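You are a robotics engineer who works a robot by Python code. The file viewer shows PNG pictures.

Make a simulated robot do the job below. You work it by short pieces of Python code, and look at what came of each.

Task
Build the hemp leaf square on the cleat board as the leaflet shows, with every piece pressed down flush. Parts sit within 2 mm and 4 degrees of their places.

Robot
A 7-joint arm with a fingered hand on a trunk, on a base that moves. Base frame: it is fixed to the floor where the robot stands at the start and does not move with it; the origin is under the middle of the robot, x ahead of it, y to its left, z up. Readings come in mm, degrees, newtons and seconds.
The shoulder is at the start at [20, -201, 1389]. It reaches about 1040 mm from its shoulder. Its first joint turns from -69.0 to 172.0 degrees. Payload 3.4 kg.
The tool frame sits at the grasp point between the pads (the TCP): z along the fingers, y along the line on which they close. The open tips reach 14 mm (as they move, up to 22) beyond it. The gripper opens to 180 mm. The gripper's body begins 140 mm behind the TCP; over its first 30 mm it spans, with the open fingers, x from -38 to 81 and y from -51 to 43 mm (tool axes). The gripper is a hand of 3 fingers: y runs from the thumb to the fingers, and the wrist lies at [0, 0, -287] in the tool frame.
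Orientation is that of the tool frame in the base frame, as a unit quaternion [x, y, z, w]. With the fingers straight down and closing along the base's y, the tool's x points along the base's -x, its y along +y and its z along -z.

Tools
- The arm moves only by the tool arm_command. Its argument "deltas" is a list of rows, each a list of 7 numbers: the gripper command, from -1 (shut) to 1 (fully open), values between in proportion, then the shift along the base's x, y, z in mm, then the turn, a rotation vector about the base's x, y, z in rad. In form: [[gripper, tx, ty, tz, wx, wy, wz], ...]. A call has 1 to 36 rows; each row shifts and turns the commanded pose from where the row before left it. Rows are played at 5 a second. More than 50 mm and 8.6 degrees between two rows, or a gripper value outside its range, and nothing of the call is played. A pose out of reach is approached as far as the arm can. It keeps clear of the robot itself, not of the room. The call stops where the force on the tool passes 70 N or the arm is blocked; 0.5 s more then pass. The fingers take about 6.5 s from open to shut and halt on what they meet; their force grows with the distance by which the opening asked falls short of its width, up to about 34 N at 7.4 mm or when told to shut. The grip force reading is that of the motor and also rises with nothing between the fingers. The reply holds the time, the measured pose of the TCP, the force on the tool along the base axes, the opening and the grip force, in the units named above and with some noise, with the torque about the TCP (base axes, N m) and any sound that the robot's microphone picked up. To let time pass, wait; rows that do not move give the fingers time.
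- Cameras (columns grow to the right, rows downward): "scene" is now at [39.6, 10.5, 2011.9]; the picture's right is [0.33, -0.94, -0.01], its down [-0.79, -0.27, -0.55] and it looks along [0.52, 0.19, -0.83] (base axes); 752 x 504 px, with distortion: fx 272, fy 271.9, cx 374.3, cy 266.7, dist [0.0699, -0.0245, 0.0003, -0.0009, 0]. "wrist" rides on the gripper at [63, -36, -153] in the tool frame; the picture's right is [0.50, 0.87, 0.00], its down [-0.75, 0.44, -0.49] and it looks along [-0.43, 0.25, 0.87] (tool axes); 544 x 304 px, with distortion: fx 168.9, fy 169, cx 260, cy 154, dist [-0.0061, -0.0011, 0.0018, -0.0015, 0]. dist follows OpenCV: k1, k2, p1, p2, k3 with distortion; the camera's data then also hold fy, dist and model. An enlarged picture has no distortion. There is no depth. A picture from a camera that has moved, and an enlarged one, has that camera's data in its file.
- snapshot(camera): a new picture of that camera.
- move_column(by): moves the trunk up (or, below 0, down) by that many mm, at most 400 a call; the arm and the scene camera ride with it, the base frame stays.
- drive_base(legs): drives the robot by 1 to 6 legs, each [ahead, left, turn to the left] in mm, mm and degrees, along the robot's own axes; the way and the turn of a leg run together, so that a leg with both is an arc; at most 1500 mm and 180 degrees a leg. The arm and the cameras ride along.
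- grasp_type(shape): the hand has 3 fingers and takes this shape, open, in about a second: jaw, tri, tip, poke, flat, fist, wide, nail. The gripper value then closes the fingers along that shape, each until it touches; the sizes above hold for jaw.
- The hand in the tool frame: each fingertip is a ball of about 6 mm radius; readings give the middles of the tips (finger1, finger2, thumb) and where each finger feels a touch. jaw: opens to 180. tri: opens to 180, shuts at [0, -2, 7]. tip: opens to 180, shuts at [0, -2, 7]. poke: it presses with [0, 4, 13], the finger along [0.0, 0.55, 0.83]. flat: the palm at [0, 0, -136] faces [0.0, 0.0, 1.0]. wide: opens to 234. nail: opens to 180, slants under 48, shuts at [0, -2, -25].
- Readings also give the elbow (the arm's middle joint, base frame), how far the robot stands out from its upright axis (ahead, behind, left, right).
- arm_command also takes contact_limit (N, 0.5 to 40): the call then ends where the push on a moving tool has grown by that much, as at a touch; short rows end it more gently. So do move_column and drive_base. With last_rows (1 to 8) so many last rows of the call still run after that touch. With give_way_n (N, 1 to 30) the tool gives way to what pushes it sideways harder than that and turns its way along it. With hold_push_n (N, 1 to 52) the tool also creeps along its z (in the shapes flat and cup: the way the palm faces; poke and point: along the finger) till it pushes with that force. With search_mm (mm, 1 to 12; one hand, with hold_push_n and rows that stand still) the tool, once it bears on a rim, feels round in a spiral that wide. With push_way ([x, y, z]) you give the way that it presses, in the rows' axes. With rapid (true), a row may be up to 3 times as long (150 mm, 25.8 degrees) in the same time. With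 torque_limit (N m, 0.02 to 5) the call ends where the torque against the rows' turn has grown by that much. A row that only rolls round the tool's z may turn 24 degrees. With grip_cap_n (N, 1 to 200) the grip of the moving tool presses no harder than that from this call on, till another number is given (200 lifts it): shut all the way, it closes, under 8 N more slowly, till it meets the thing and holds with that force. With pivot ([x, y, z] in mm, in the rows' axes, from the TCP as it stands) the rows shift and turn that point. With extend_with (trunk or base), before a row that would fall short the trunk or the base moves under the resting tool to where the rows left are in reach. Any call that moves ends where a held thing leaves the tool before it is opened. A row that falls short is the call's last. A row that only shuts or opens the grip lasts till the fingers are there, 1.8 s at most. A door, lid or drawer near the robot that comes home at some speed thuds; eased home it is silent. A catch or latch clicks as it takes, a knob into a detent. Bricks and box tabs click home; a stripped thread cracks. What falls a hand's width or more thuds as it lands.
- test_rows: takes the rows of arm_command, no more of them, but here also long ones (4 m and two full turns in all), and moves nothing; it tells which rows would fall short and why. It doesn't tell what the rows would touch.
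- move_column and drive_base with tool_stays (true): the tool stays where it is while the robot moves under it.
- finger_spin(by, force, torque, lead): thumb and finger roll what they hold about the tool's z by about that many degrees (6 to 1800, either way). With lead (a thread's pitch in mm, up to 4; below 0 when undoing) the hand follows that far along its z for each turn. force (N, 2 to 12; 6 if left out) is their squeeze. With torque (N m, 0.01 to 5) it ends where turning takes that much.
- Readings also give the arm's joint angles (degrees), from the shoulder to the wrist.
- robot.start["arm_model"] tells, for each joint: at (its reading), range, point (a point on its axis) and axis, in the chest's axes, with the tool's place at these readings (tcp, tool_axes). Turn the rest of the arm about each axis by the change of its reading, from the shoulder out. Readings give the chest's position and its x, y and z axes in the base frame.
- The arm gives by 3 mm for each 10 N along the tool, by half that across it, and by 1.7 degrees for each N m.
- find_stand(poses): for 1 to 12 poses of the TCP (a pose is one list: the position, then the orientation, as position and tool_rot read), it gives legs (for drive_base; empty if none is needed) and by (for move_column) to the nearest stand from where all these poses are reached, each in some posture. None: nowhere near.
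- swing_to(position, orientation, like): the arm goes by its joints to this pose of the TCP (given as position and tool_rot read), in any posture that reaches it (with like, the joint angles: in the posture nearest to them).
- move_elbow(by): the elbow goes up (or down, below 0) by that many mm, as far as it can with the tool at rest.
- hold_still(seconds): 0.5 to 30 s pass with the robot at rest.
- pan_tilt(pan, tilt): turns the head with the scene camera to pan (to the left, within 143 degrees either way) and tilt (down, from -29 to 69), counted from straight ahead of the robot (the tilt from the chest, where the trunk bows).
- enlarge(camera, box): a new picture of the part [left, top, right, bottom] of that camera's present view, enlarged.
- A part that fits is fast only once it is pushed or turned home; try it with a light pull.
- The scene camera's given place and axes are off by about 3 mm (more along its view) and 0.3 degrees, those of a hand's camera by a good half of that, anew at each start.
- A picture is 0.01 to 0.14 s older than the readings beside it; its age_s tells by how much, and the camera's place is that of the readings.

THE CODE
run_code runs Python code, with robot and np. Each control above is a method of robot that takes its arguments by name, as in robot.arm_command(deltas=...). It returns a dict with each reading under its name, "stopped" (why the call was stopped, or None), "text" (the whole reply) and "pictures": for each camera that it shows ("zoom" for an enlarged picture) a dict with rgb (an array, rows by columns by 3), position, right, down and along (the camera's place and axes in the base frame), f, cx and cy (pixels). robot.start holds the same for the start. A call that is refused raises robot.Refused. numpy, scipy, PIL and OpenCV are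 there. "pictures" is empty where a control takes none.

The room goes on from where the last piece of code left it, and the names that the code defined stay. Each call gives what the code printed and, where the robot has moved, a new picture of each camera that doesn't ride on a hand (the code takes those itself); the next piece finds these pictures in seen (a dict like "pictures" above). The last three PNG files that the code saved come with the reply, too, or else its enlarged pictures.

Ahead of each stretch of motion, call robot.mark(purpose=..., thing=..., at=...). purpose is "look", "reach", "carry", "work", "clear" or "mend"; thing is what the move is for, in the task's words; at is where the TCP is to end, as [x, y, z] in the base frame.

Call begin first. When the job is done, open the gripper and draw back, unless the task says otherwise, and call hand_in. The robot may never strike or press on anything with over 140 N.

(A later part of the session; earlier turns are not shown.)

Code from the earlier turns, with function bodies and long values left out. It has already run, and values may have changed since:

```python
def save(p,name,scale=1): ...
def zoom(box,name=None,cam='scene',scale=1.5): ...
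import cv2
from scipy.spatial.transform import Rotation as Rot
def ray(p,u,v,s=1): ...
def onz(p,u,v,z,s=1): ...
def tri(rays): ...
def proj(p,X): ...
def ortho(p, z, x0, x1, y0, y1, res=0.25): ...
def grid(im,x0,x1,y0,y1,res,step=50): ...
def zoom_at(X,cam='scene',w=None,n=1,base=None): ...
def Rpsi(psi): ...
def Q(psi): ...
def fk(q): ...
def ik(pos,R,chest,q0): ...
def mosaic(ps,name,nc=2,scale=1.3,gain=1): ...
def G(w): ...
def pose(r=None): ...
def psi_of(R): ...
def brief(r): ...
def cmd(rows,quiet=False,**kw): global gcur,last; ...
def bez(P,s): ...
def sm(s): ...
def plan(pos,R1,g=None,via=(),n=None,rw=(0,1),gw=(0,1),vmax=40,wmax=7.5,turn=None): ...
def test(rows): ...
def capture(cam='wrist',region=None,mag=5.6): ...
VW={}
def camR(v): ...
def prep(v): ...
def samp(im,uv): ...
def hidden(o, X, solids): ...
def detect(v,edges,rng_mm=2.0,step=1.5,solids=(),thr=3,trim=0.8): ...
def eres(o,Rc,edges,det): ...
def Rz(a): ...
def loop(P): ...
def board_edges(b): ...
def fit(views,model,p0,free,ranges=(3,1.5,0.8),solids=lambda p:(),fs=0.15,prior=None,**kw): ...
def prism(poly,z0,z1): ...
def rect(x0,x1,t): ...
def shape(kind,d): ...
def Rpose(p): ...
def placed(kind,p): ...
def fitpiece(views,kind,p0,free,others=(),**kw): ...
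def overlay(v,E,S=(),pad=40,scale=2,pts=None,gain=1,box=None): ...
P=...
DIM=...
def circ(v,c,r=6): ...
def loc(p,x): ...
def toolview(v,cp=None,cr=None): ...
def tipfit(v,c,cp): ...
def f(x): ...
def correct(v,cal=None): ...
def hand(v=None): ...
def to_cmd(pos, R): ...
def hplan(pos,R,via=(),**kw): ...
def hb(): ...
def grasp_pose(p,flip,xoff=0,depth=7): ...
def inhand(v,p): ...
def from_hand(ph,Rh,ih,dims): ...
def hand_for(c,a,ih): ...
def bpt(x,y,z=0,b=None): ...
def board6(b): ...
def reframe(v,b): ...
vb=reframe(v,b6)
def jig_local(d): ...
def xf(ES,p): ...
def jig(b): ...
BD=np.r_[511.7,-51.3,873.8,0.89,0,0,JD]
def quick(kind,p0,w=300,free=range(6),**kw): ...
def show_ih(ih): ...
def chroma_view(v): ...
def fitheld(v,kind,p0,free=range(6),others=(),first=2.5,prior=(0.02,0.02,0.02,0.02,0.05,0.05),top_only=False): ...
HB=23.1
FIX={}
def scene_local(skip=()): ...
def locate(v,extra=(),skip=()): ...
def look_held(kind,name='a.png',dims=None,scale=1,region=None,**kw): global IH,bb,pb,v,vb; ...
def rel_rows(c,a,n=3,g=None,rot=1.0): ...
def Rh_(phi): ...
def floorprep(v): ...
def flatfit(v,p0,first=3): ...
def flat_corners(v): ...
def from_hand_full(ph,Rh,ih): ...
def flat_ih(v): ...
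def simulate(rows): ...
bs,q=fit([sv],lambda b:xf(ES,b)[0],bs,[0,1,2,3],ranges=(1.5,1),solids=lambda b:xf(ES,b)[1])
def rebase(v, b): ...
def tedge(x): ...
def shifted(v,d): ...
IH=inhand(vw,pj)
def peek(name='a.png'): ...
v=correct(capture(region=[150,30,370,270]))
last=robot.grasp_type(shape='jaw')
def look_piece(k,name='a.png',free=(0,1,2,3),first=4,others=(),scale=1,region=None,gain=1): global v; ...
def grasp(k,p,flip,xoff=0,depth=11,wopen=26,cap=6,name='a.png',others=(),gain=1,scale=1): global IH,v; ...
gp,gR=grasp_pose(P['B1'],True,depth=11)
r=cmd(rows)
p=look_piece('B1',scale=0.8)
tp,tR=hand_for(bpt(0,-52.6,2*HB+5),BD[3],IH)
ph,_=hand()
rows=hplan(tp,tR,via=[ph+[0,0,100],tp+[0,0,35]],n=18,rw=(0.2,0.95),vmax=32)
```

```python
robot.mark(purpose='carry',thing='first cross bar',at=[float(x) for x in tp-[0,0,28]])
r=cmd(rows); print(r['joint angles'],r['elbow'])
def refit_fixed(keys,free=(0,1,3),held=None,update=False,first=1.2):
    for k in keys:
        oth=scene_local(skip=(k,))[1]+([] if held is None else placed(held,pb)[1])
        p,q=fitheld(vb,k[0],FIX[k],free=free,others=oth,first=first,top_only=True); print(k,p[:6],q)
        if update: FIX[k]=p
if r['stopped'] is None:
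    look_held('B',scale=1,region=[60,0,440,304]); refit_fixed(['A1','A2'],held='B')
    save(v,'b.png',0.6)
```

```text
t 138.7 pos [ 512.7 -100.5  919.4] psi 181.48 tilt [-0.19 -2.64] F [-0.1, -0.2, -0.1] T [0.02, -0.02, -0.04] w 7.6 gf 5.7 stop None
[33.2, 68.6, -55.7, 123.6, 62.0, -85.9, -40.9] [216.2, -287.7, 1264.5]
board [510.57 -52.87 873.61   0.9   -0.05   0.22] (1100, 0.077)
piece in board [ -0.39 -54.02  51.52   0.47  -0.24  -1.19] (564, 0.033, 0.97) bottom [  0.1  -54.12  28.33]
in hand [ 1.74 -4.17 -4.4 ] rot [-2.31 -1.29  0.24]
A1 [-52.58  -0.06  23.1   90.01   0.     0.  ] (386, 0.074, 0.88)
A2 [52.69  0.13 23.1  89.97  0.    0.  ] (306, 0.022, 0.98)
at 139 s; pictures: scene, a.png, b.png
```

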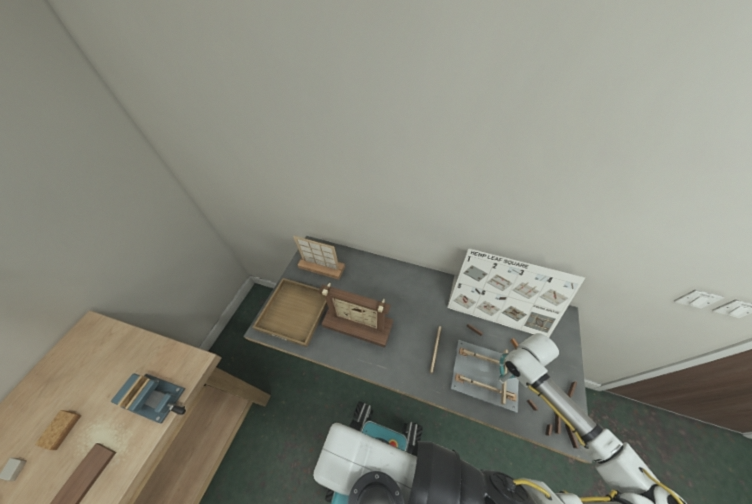

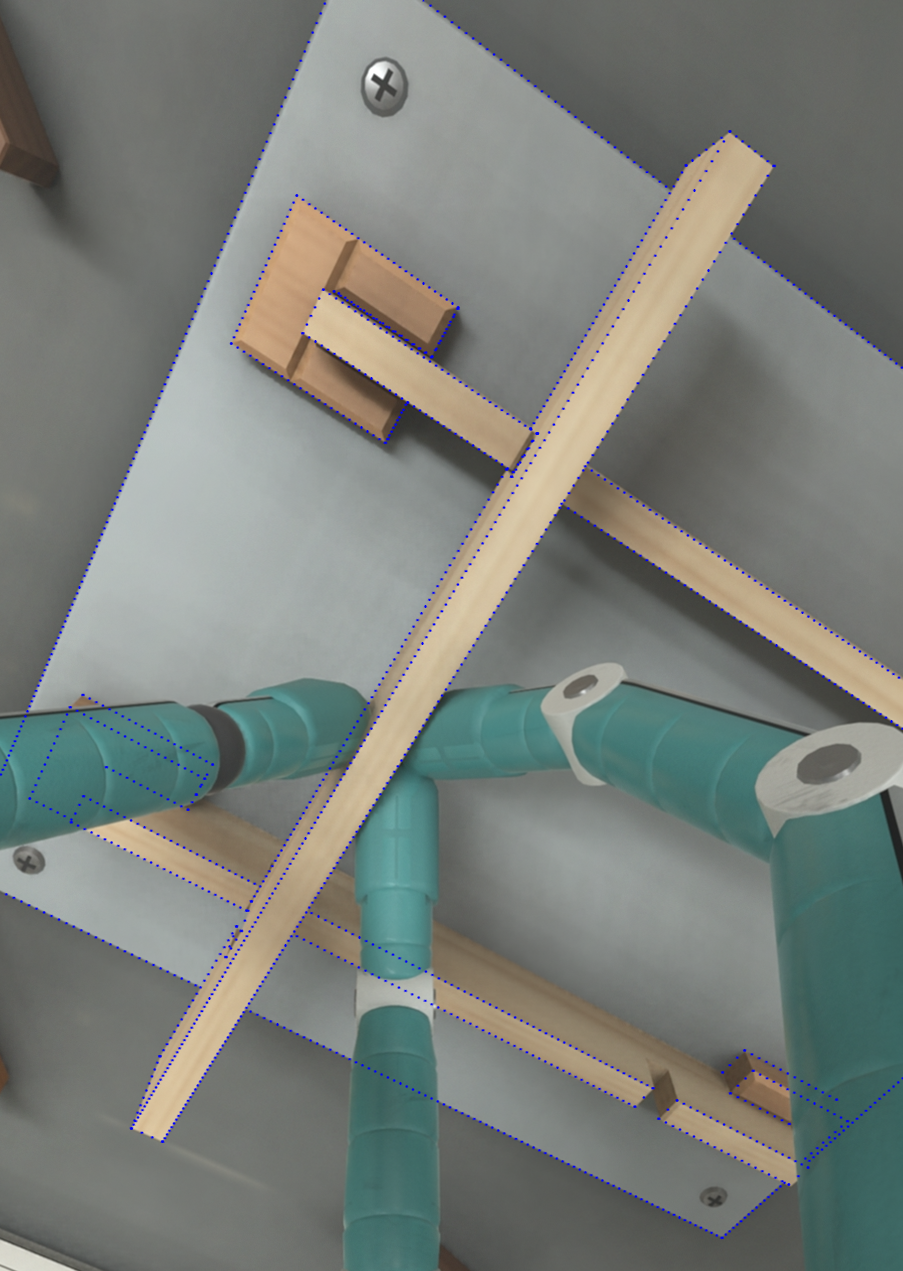

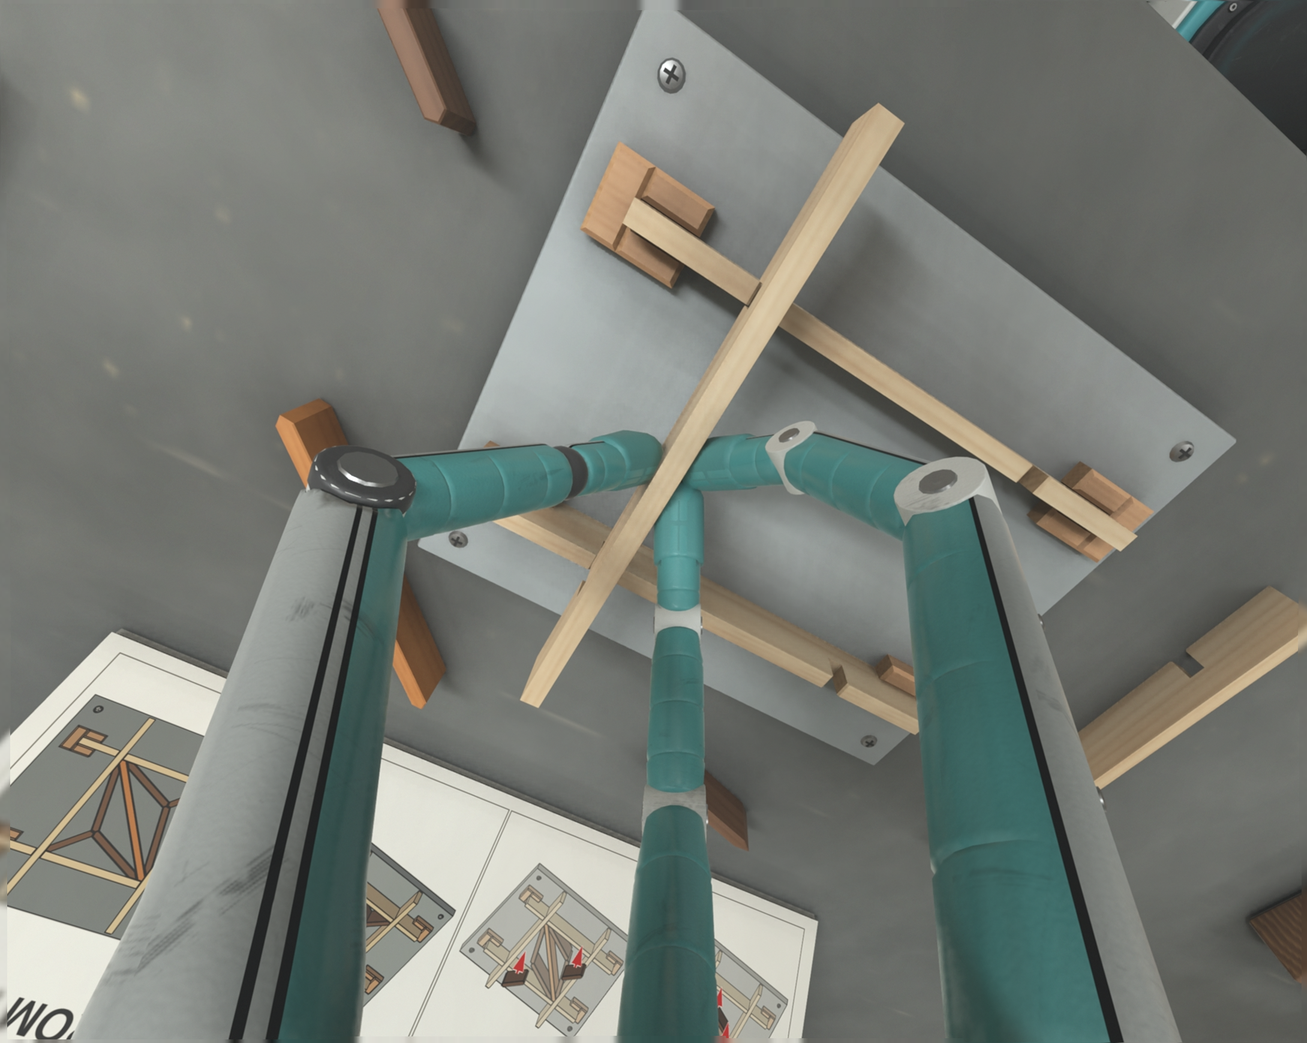

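```python
HP=52.65
FIX['A1'][0]=-HP; FIX['A2'][0]=HP
for k in 'AB': DIM[k][3]=105.3
for k in FIX: FIX[k][6:]=DIM['A']
cmd(rel_rows([0,-HP,2*HB+1.3],0),contact_limit=4)
look_held('B',scale=0.6,region=[110,0,440,270])
```

```text
shift [ 0.3   1.38 -4.04] turn [ 0.22  1.2  -0.47]
t 139.7 pos [512.  -99.3 914.9] psi 181.12 tilt [-1.47 -2.31] F [-0.8, -0.7, -0.7] T [0.0, 0.01, 0.0] w 7.6 gf 5.5 stop None
board [511.47 -51.22 873.2    0.86  -0.03   0.4 ] (1095, 0.031)
piece in board [ -0.59 -52.57  47.17  -0.11   0.23   0.06] (599, 0.03, 0.96) bottom [ -0.62 -52.48  23.97]
in hand [ 1.63 -4.18 -4.48] rot [-2.4  -1.16  0.23]
at 140 s; pictures: scene, a.png
```

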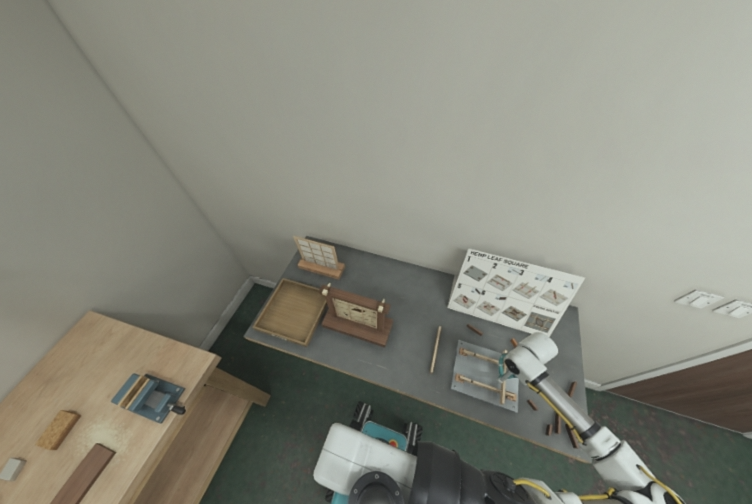

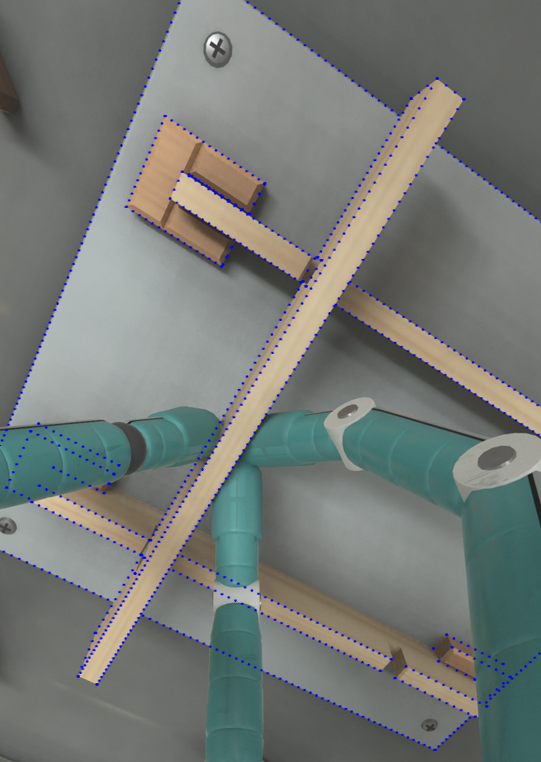

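```python
cmd([[-1,0.6,-0.1,-0.5,0,0,0]]+[[-1,0,0,-2.0,0,0,0]]*5,contact_limit=3)
look_held('B',scale=0.6,region=[110,0,440,270])
def closeups(pts,name='b.png',pad=70,scale=4,held=None,ov=True):
    E,S=scene_local()
    if held: e,s_=placed(held,pb); E=np.concatenate([E,e]); S=S+s_
    mosaic([overlay(vb,E if ov else E[:0],S,box=np.array([x],float),pad=pad,scale=scale) for x in pts],name,len(pts),1)
closeups([[-HP,-HP,20],[HP,-HP,20]],held='B',ov=False)
```

```text
t 141.5 pos [513.4 -99.9 904.8] psi 181.00 tilt [-1.47 -2.19] F [-0.3, 0.8, -0.6] T [0.0, 0.02, 0.01] w 6.6 gf 5.8 stop None
board [510.96 -52.06 874.8    0.92  -0.05   0.36] (1109, 0.037)
piece in board [  0.39 -52.23  37.32  -0.17   0.32   0.35] (572, 0.026, 0.98) bottom [  0.25 -52.1   14.12]
in hand [ 1.44 -3.41 -4.59] rot [-2.47 -0.91  0.26]
at 142 s; pictures: scene, a.png, b.png
```

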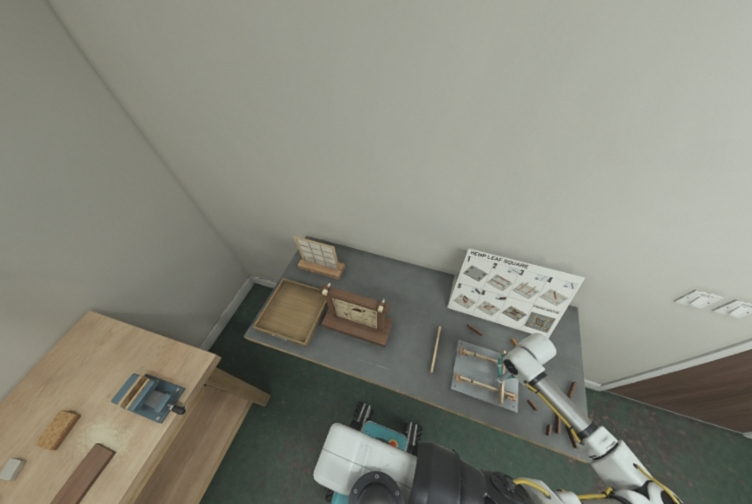

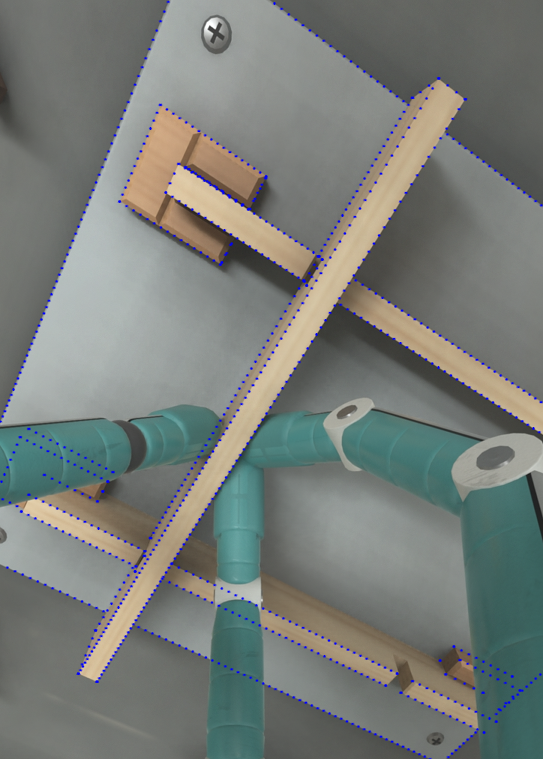

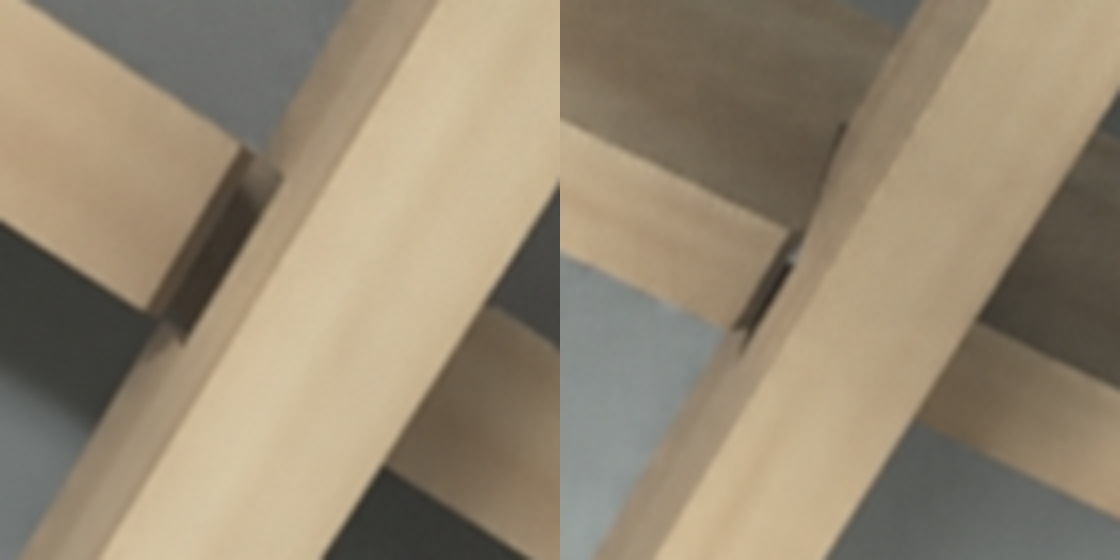

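```python
robot.mark(purpose='work',thing='first cross bar',at=[513,-100,890])
cmd([[-1,-0.15,-0.35,-0.6,0,0,0]]+[[-1,0,0,-1.4,0,0,0]]*10,contact_limit=4); print(last['fingertips'],last.get('touch'),last.get('heard'))
look_held('B',scale=0.6,region=[110,0,440,270])
closeups([[-HP,-HP,20],[HP,-HP,20]],held='B',ov=False)
```

```text
t 144.0 pos [512.7 -99.4 890.5] psi 181.00 tilt [-1.47 -2.19] F [-0.6, -0.1, 2.3] T [-0.02, -0.02, 0.0] w 6.5 gf 6.3 stop None
[[4.8, 5.0, 6.1], [-5.0, 5.3, 5.6], [0.1, -9.3, 6.9]] [[2.9, 1.8, 5.4], [-3.1, 2.2, 6.3], [0.5, -6.2, 7.0]] None
board [511.83 -50.98 874.8    0.9   -0.37   0.07] (1133, 0.069)
piece in board [  0.09 -52.45  22.84  -0.05   0.45  -0.12] (545, 0.02, 0.99) bottom [  0.14 -52.27  -0.36]
in hand [ 1.77 -3.37 -4.71] rot [-2.34 -1.75  0.15]
at 144 s; pictures: scene, a.png, b.png
```

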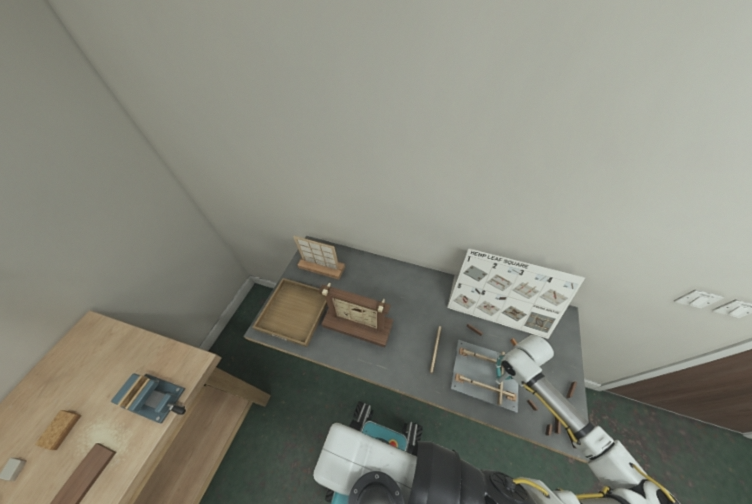

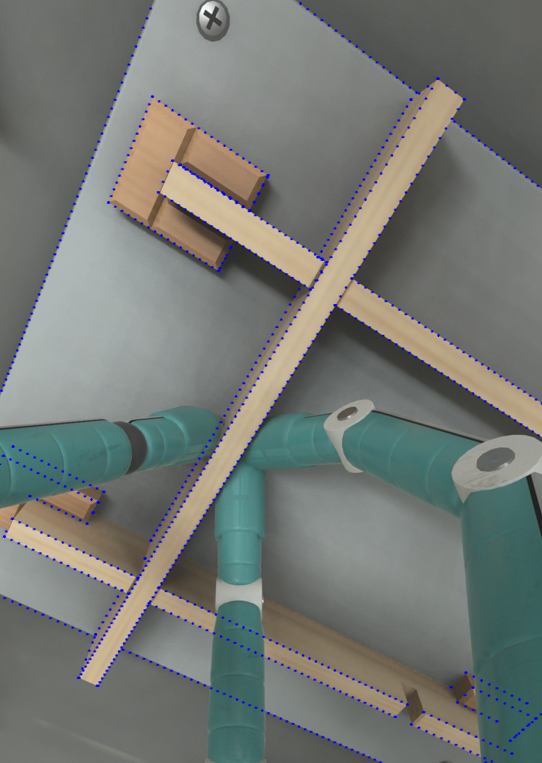

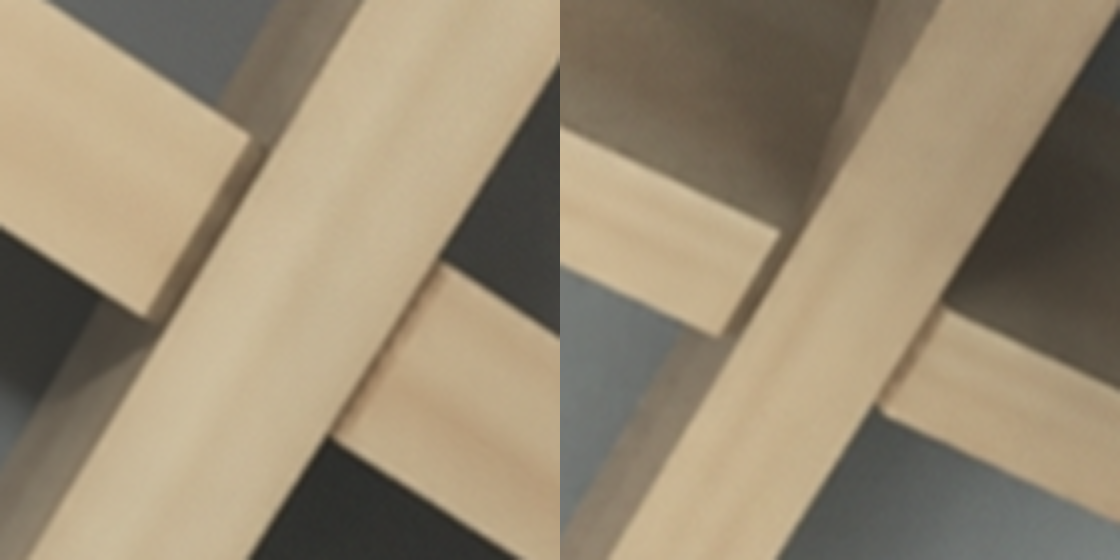

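```python
FIX['B1']=np.r_[0,-HP+0.1,HB,0,0,0,DIM['B']]
robot.mark(purpose='clear',thing='first cross bar',at=[513,-99,925])
cmd([[G(26),0,0,0,0,0,0]])
gp,gR=grasp_pose(P['B2'],True,depth=11)
robot.mark(purpose='reach',thing='second cross bar',at=[float(x) for x in gp])
ph,_=hand()
rows=hplan(gp+[0,0,30],gR,via=[ph+[0,0,75],gp+[0,0,75]],n=14,rw=(0.1,0.9),g=G(32)); print(len(rows)); test(rows)
r=cmd(rows); print(r['joint angles'],r['elbow'])
p=look_piece('B2',scale=0.7)
```

```text
t 145.0 pos [ 513.  -100.   891.2] psi 181.00 tilt [-1.47 -2.19] F [-0.1, 0.1, -0.5] T [0.01, 0.01, -0.01] w 25.9 gf 0.0 stop None
15
every row is in reach
fingertips at the last pose, as now bent (base frame): [[521.0, 166.0, 903.0], [555.0, 167.0, 903.0], [539.0, 137.0, 902.0]]
t 148.3 pos [538.5 156.4 908.7] psi 181.83 tilt [-0.23 -0.12] F [-0.3, -0.5, 0.3] T [-0.02, -0.02, 0.0] w 30.3 gf 0.1 stop None
[41.4, 35.6, -65.7, 119.4, 52.6, -101.2, -20.2] [338.5, -145.2, 1148.9]
B2 [538.69 151.95 884.95   1.65] -> [538.89 151.53 886.45   1.6    0.     0.  ] (671, 0.064, 0.89)
hand [539.77 154.79 910.87] psi 181.70 tilt [-0.2  -0.17]
at 148 s; pictures: scene, a.png
```

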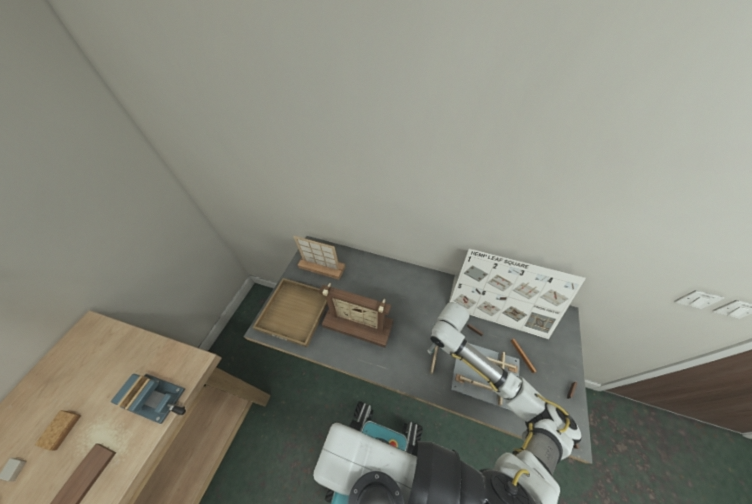

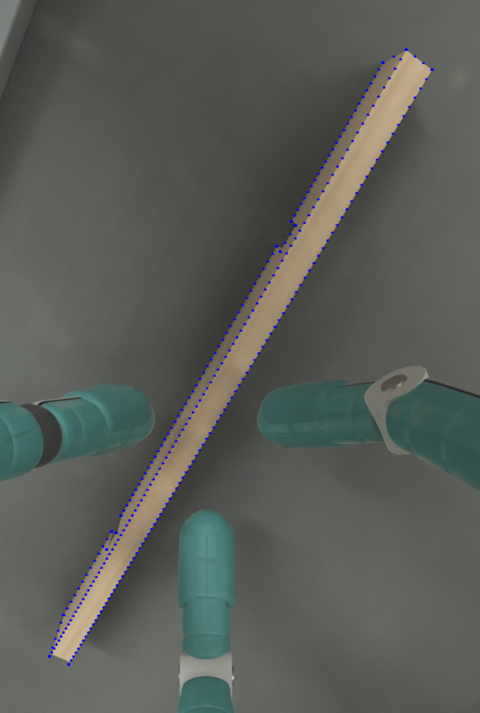

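```python
def ih_rot(ih): return np.degrees(Rot.from_matrix(ih[1]@(np.diag([1,-1,-1]) if ih[1][0,0]>0 else np.diag([-1,1,-1]))).as_rotvec())
p[6:]=DIM['B']
ok=grasp('B2',p,True,scale=0.5,name='c.png')
if ok and abs(ih_rot(IH)).max()<5 and last['grasp_force']>4:
    tp,tR=hand_for(bpt(0,HP,2*HB+5),BD[3],IH); ph,_=hand()
    robot.mark(purpose='carry',thing='second cross bar',at=[float(x) for x in tp-[0,0,28]])
    r=cmd(hplan(tp,tR,via=[ph+[0,0,80],tp+[0,0,35]],n=16,rw=(0.2,0.95),vmax=32))
    if r['stopped'] is None: look_held('B',scale=0.7,region=[60,0,400,280]); refit_fixed(['A1','A2','B1'],held='B')
```

```text
t 150.1 pos [537.4 157.1 882.3] psi 181.83 tilt [0.11 0.12] F [-0.6, 0.4, 0.5] T [0.02, 0.02, 0.0] w 25.2 gf 0.1 stop None
t 151.8 pos [537.5 157.2 882.3] psi 181.83 tilt [0.11 0.23] F [-0.1, -0.1, 0.4] T [0.0, 0.03, -0.02] w 8.4 gf 5.8 stop None
[[5.8, 5.0, 6.4], [-5.7, 4.7, 6.1], [0.0, -10.6, 6.8]] [[3.3, 1.5, 6.4], [-3.3, 2.9, 6.3], [0.6, -6.8, 6.6]]
[536.44 151.52 885.87   2.27   1.81  -0.67] (615, 0.018, 0.98)
in hand [ 1.68 -3.71 -3.2 ] rot [-1.72 -0.46 -0.51]
t 155.5 pos [511.    6.6 921.3] psi 180.34 tilt [-0.57 -1.72] F [0.7, 0.0, -1.2] T [0.01, -0.01, -0.01] w 8.2 gf 6.0 stop None
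board [512.49 -51.61 873.84   0.9    0.31  -0.07] (1182, 0.074)
piece in board [-0.36 54.03 50.62 -0.51 -0.22 -0.44] (587, 0.027, 0.96) bottom [-0.18 53.94 27.42]
in hand [ 2.26 -3.68 -2.82] rot [-1.96 -1.09 -0.13]
A1 [-52.68   0.12  23.1   90.     0.     0.  ] (333, 0.047, 0.95)
A2 [53.11  0.02 23.1  90.28  0.    0.  ] (242, 0.017, 0.95)
B1 [  0.93 -52.58  23.1   -0.06   0.     0.  ] (313, 0.016, 0.96)
at 156 s; pictures: scene, c.png, a.png
```

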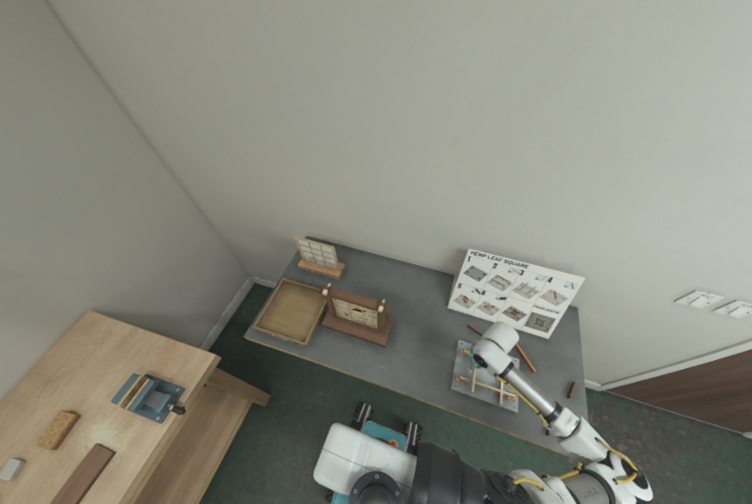

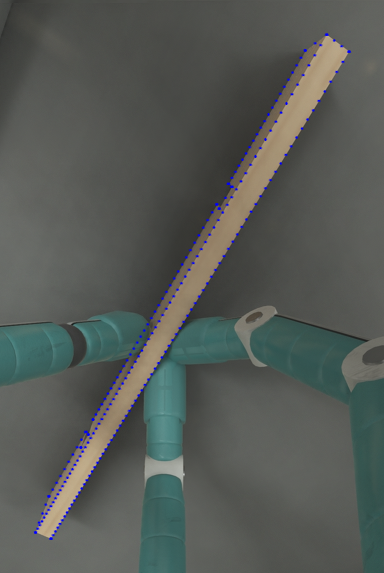

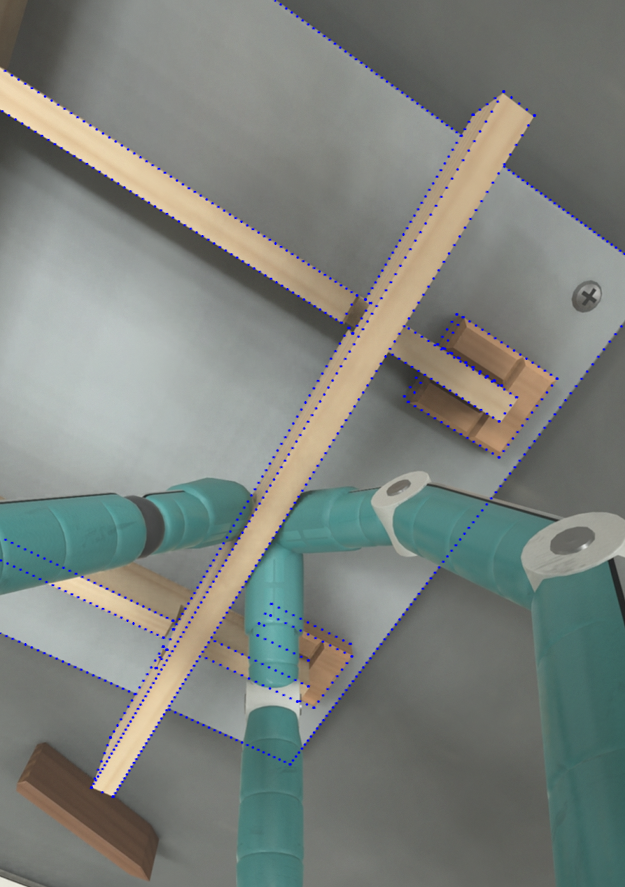

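```python
cmd(rel_rows([0.05,HP,2*HB+1.2],0),contact_limit=4)
look_held('B',scale=0.5,region=[60,0,400,280])
```

```text
shift [ 0.38 -1.34 -3.22] turn [0.22 0.44 0.51]
t 156.6 pos [511.    4.9 917.4] psi 180.79 tilt [-0.56 -1.72] F [-0.5, -0.7, -0.3] T [-0.03, -0.01, 0.02] w 8.2 gf 6.1 stop None
board [510.83 -51.66 873.95   1.03   0.23   0.1 ] (1174, 0.07)
piece in board [ 0.5  51.8  47.72  0.1  -0.03  0.23] (578, 0.028, 0.96) bottom [ 0.41 51.79 24.52]
in hand [ 1.7  -3.8  -3.27] rot [-2.05 -0.46 -0.22]
at 157 s; pictures: scene, a.png
```

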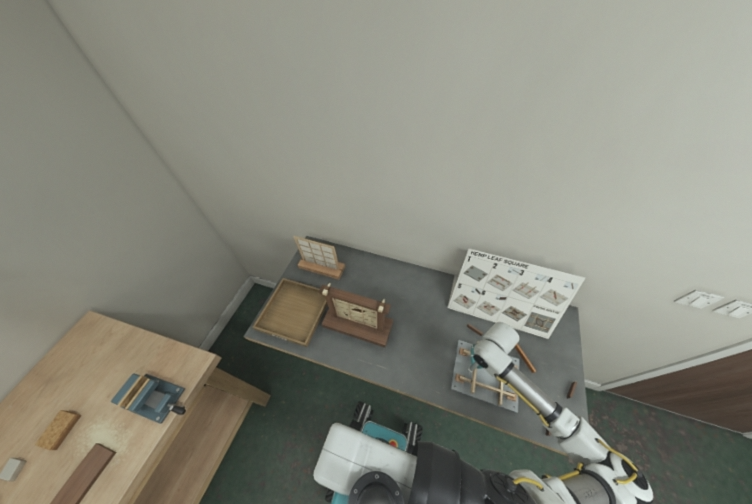

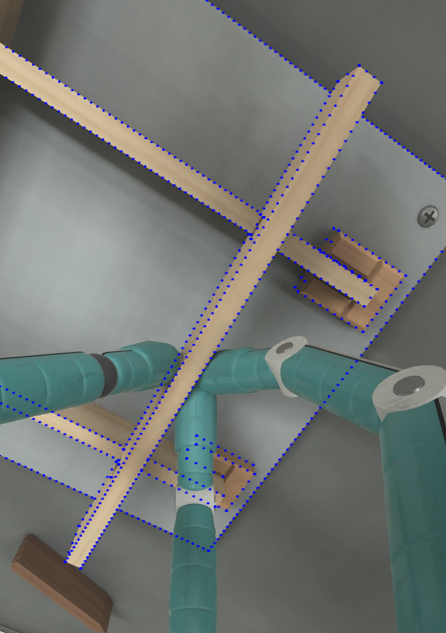

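```python
cmd([[-1,-0.3,0.7,-0.5,0,0,0]]+[[-1,0,0,-2.0,0,0,0]]*5,contact_limit=3)
look_held('B',scale=0.5,region=[60,0,400,280])
closeups([[-HP,HP,20],[HP,HP,20]],held='B',ov=False,scale=3)
```

```text
t 158.2 pos [512.2   5.2 907.6] psi 180.79 tilt [-0.67 -1.95] F [0.1, 0.6, 0.2] T [0.0, 0.05, 0.0] w 8.7 gf 5.7 stop None
board [511.03 -51.14 874.37   1.     0.36   0.23] (1170, 0.117)
piece in board [ 0.4  52.05 38.2   0.23  0.15  0.13] (560, 0.023, 0.97) bottom [ 0.35 52.1  15.  ]
in hand [ 1.68 -4.01 -3.5 ] rot [-2.22 -0.42 -0.39]
at 158 s; pictures: scene, a.png, b.png
```

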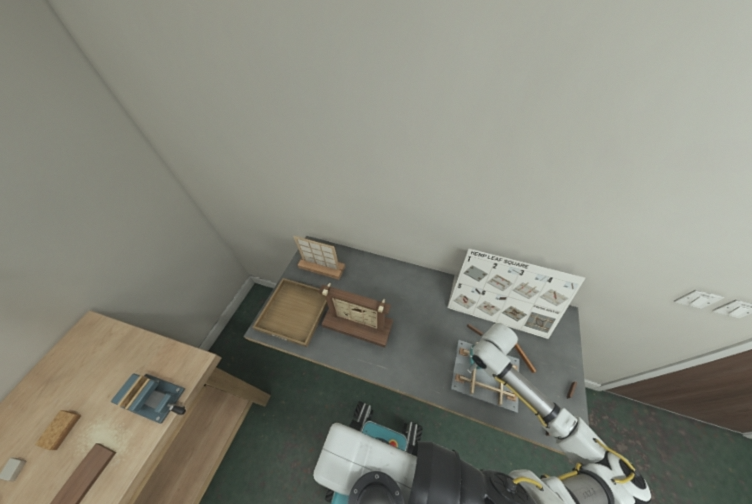

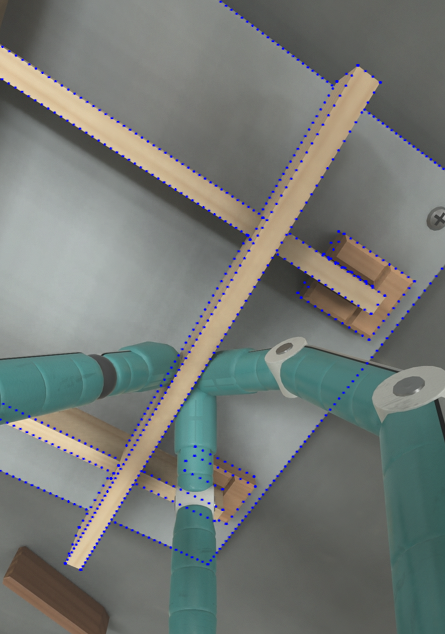

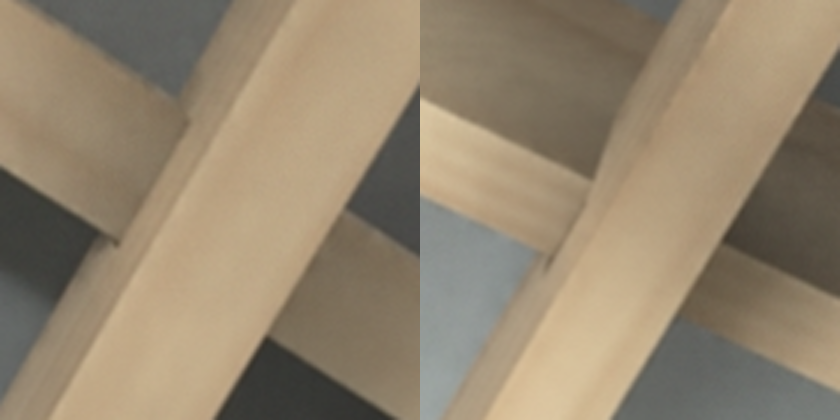

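```python
robot.mark(purpose='work',thing='second cross bar',at=[512,5,892])
cmd([[-1,-0.1,0.55,-0.6,0,0,0]]+[[-1,0,0,-1.5,0,0,0]]*10,contact_limit=4); print(last['fingertips'],last.get('touch'),last.get('heard'))
look_held('B',scale=0.5,region=[60,0,400,280])
closeups([[-HP,HP,20],[HP,HP,20]],held='B',ov=False,scale=3)
```

```text
t 160.8 pos [511.   6. 892.] psi 180.79 tilt [-0.67 -1.95] F [0.2, 1.3, 3.3] T [-0.01, 0.04, 0.0] w 8.6 gf 5.8 stop None
[[5.0, 4.7, 5.9], [-5.0, 4.5, 6.2], [0.0, -10.6, 6.8]] [[2.6, 1.5, 6.2], [-2.9, 1.8, 5.8], [-0.4, -6.9, 8.0]] None
board [511.55 -52.38 872.99   0.96   0.66  -0.14] (1100, 0.088)
piece in board [-0.12 53.25 22.88 -0.1  -0.78  0.13] (548, 0.015, 0.99) bottom [-0.17 52.94 -0.32]
in hand [ 1.61 -3.88 -3.8 ] rot [-1.62 -0.77 -0.07]
at 161 s; pictures: scene, a.png, b.png
```

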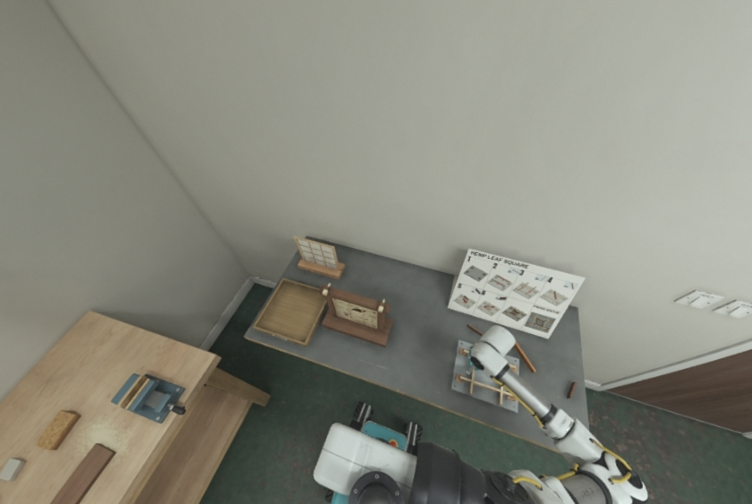

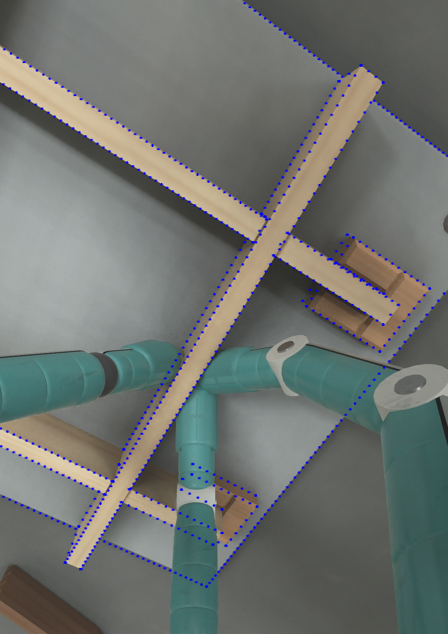

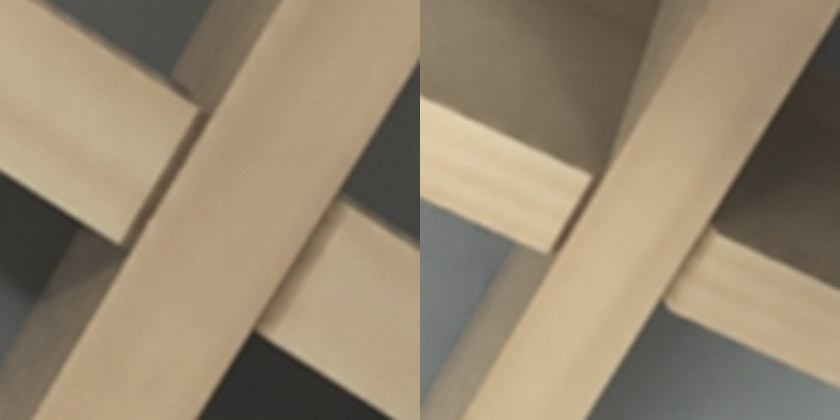

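```python
FIX['B2']=np.r_[0,HP,HB,0,0,0,DIM['B']]; FIX['B1'][1]=-HP
robot.mark(purpose='clear',thing='second cross bar',at=[511,6,925])
cmd([[G(26),0,0,0,0,0,0]])
gp,gR=grasp_pose(P['D'],True,depth=11)
robot.mark(purpose='reach',thing='diagonal',at=[float(x) for x in gp])
ph,_=hand()
rows=hplan(gp+[0,0,32],gR,via=[ph+[0,0,75],gp+[0,0,80]],n=14,rw=(0.15,0.95),g=G(32)); print(len(rows)); test(rows)
r=cmd(rows); print(r['joint angles'],r['elbow'])
p=look_piece('D',scale=1.3,gain=1.3,region=[60,0,480,304]); VW['d1']=v
save(v,'b.png',0.6)
VW['sfr']=capture('scene',[440,325,530,420]); save(VW['sfr'],'c.png',1.3)
```

```text
t 161.9 pos [511.6   4.9 892. ] psi 180.79 tilt [-0.67 -1.95] F [-0.2, -0.6, 0.0] T [0.0, 0.03, -0.03] w 26.6 gf 0.1 stop None
14
every row is in reach
fingertips at the last pose, as now bent (base frame): [[613.0, -180.0, 905.0], [638.0, -161.0, 905.0], [644.0, -192.0, 905.0]]
t 165.2 pos [ 631.2 -178.8  910.6] psi 219.62 tilt [-0.26  0.39] F [0.3, 0.5, 0.2] T [-0.05, 0.03, -0.01] w 32.1 gf 0.1 stop None
[44.9, 59.5, -56.5, 94.4, 68.3, -84.8, -100.3] [275.5, -258.2, 1248.2]
D [ 633.06 -181.15  884.25   39.7 ] -> [ 633.01 -180.83  885.52   39.68    0.      0.  ] (465, 0.018, 0.98)
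hand [ 632.26 -178.86  912.36] psi 219.64 tilt [-0.37  0.27]
at 165 s; pictures: scene, a.png, b.png, c.png
```

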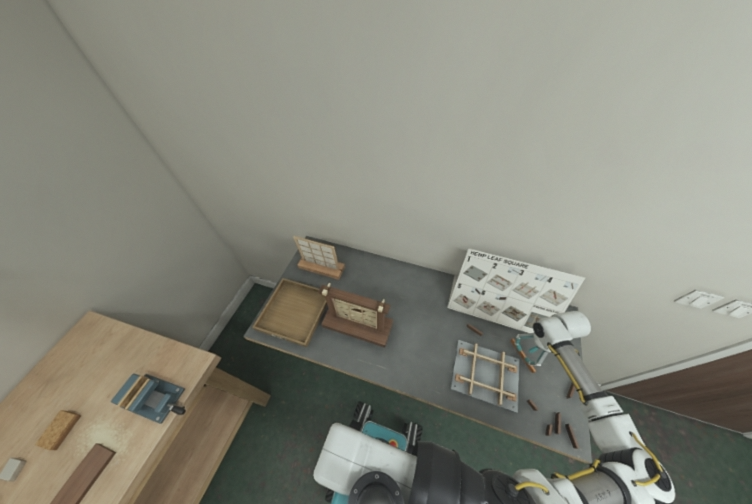

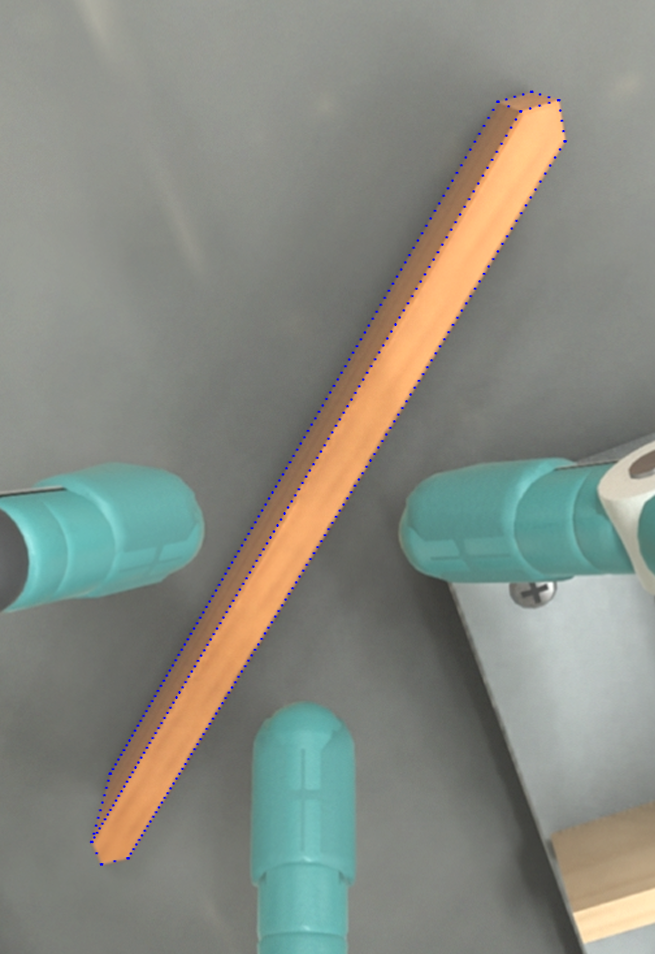

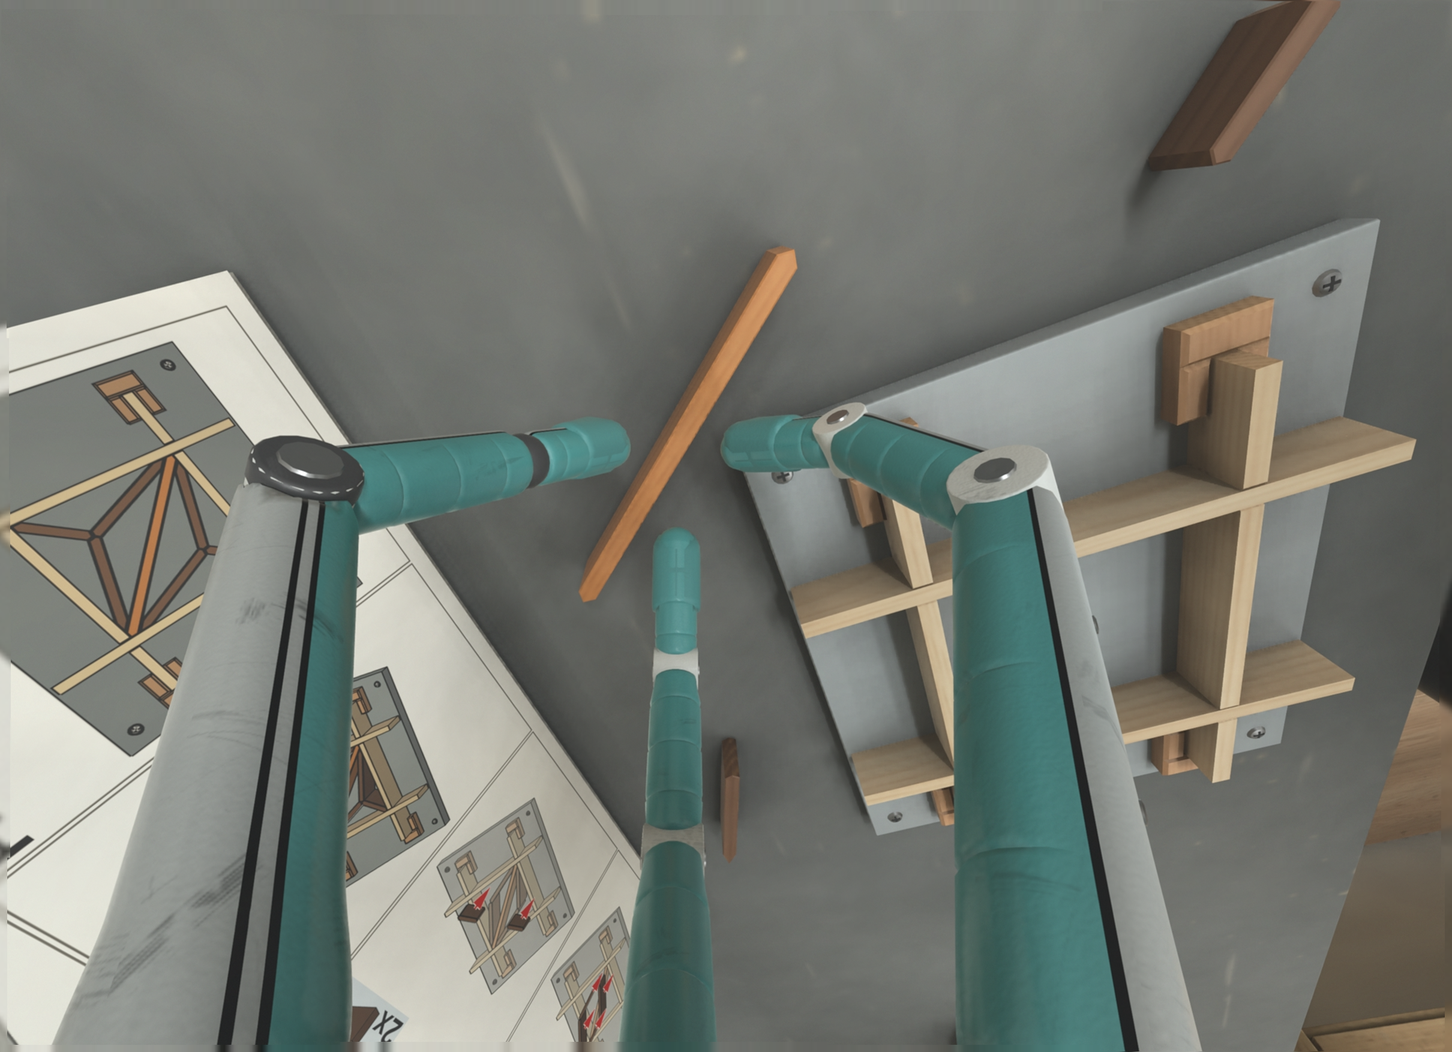

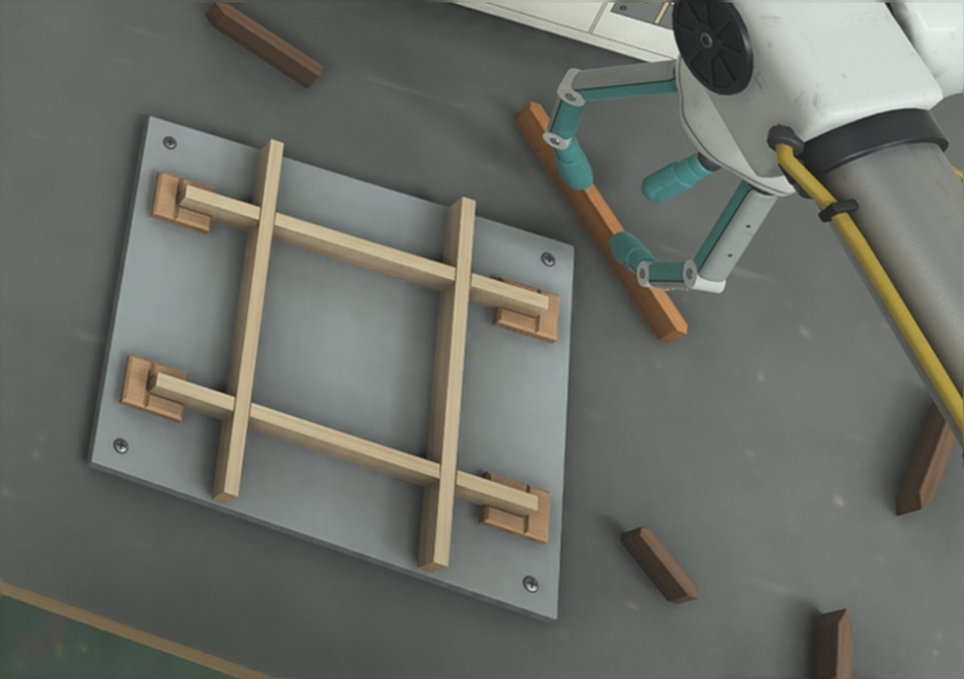

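```python
pD=p.copy()
def locate_scene(sv):
    ES=scene_local()
    b,q=fit([sv],lambda b:xf(ES,b)[0][:4],bs,[0,1,3],ranges=(4,2,1.5),solids=lambda b:xf(ES,b)[1])
    b,q=fit([sv],lambda b:xf(ES,b)[0],b,range(6),ranges=(1.5,1),solids=lambda b:xf(ES,b)[1],prior=[.02,.02,.05,1,2,2]); print('scene board',b,q)
    return reframe(sv,b),b
def toboard(p,b): 
    q=p.copy(); q[:3]=(p[:3]-b[:3])@Rpose(b); q[3]-=b[3]; return q
vb,b=locate_scene(VW['sfr']); refit_fixed(['A1','A2','B1','B2'],free=(0,1,3,7))
p0=toboard(pD,BD); p0[2]=10.5
print(fitheld(vb,'D',p0,free=(0,1,3,6,7,8)))
b,q=locate(VW['d1']); print(b,q); vb=reframe(VW['d1'],b); refit_fixed(['A1','A2','B1','B2'],free=(0,1,3,7))
p0=toboard(pD,b); print(p0[:4]); p0[2]=10.5
p1,q=fitheld(vb,'D',p0,free=(0,1,3,6,7,8,9,10,11)); print(p1,q)
ims=[overlay(vb,np.zeros((0,2,3)),box=loc(p1,[[66,0,-5]]),pad=50,scale=5,gain=1.3)]
for vv in (VW['f4'],):
    ims.append(cv2.resize(np.clip(vv['rgb'][1080:1400,540:860]*1.8,0,255).astype(np.uint8),None,fx=2.5,fy=2.5,interpolation=cv2.INTER_CUBIC))
mosaic(ims,'a.png',2,1)
```

```text
scene board [508.32 -52.76 878.67   0.92   0.18   0.27] (2072, 0.151)
A1 [-52.57   0.08  23.1   90.14   0.     0.  ] (402, 0.031, 0.93)
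A2 [52.79 -0.17 23.1  90.18  0.    0.  ] (402, 0.044, 0.93)
B1 [  0.39 -52.81  23.1   -0.18   0.     0.  ] (404, 0.033, 0.94)
B2 [-0.13 52.55 23.1  -0.12  0.    0.  ] (404, 0.026, 0.92)
(array([ 118.82, -131.32,   10.5 ,   38.86,    0.  ,    0.  ,  138.51,    7.04,   21.97,    3.5 ,    3.5 ,    3.5 ]), (266, 0.053, 0.93))
[512.51 -52.15 874.93   0.99   0.06   0.13] (1264, 0.067)
A1 [-52.74   0.05  23.1   90.07   0.     0.  ] (402, 0.007, 0.98)
A2 [52.62 -0.15 23.1  90.05  0.    0.  ] (185, 0.008, 1.0)
B1 [  0.07 -52.69  23.1   -0.04   0.     0.  ] (323, 0.019, 1.0)
B2 [ 0.46 52.62 23.1   0.08  0.    0.  ] (264, 0.019, 0.97)
[ 118.24 -130.73   10.99   38.69]
[ 118.38 -130.51   10.5    38.7     0.      0.    139.25    7.01   22.89    3.52    3.21    3.  ] (474, 0.019, 0.97)
at 165 s; pictures: a.png
```

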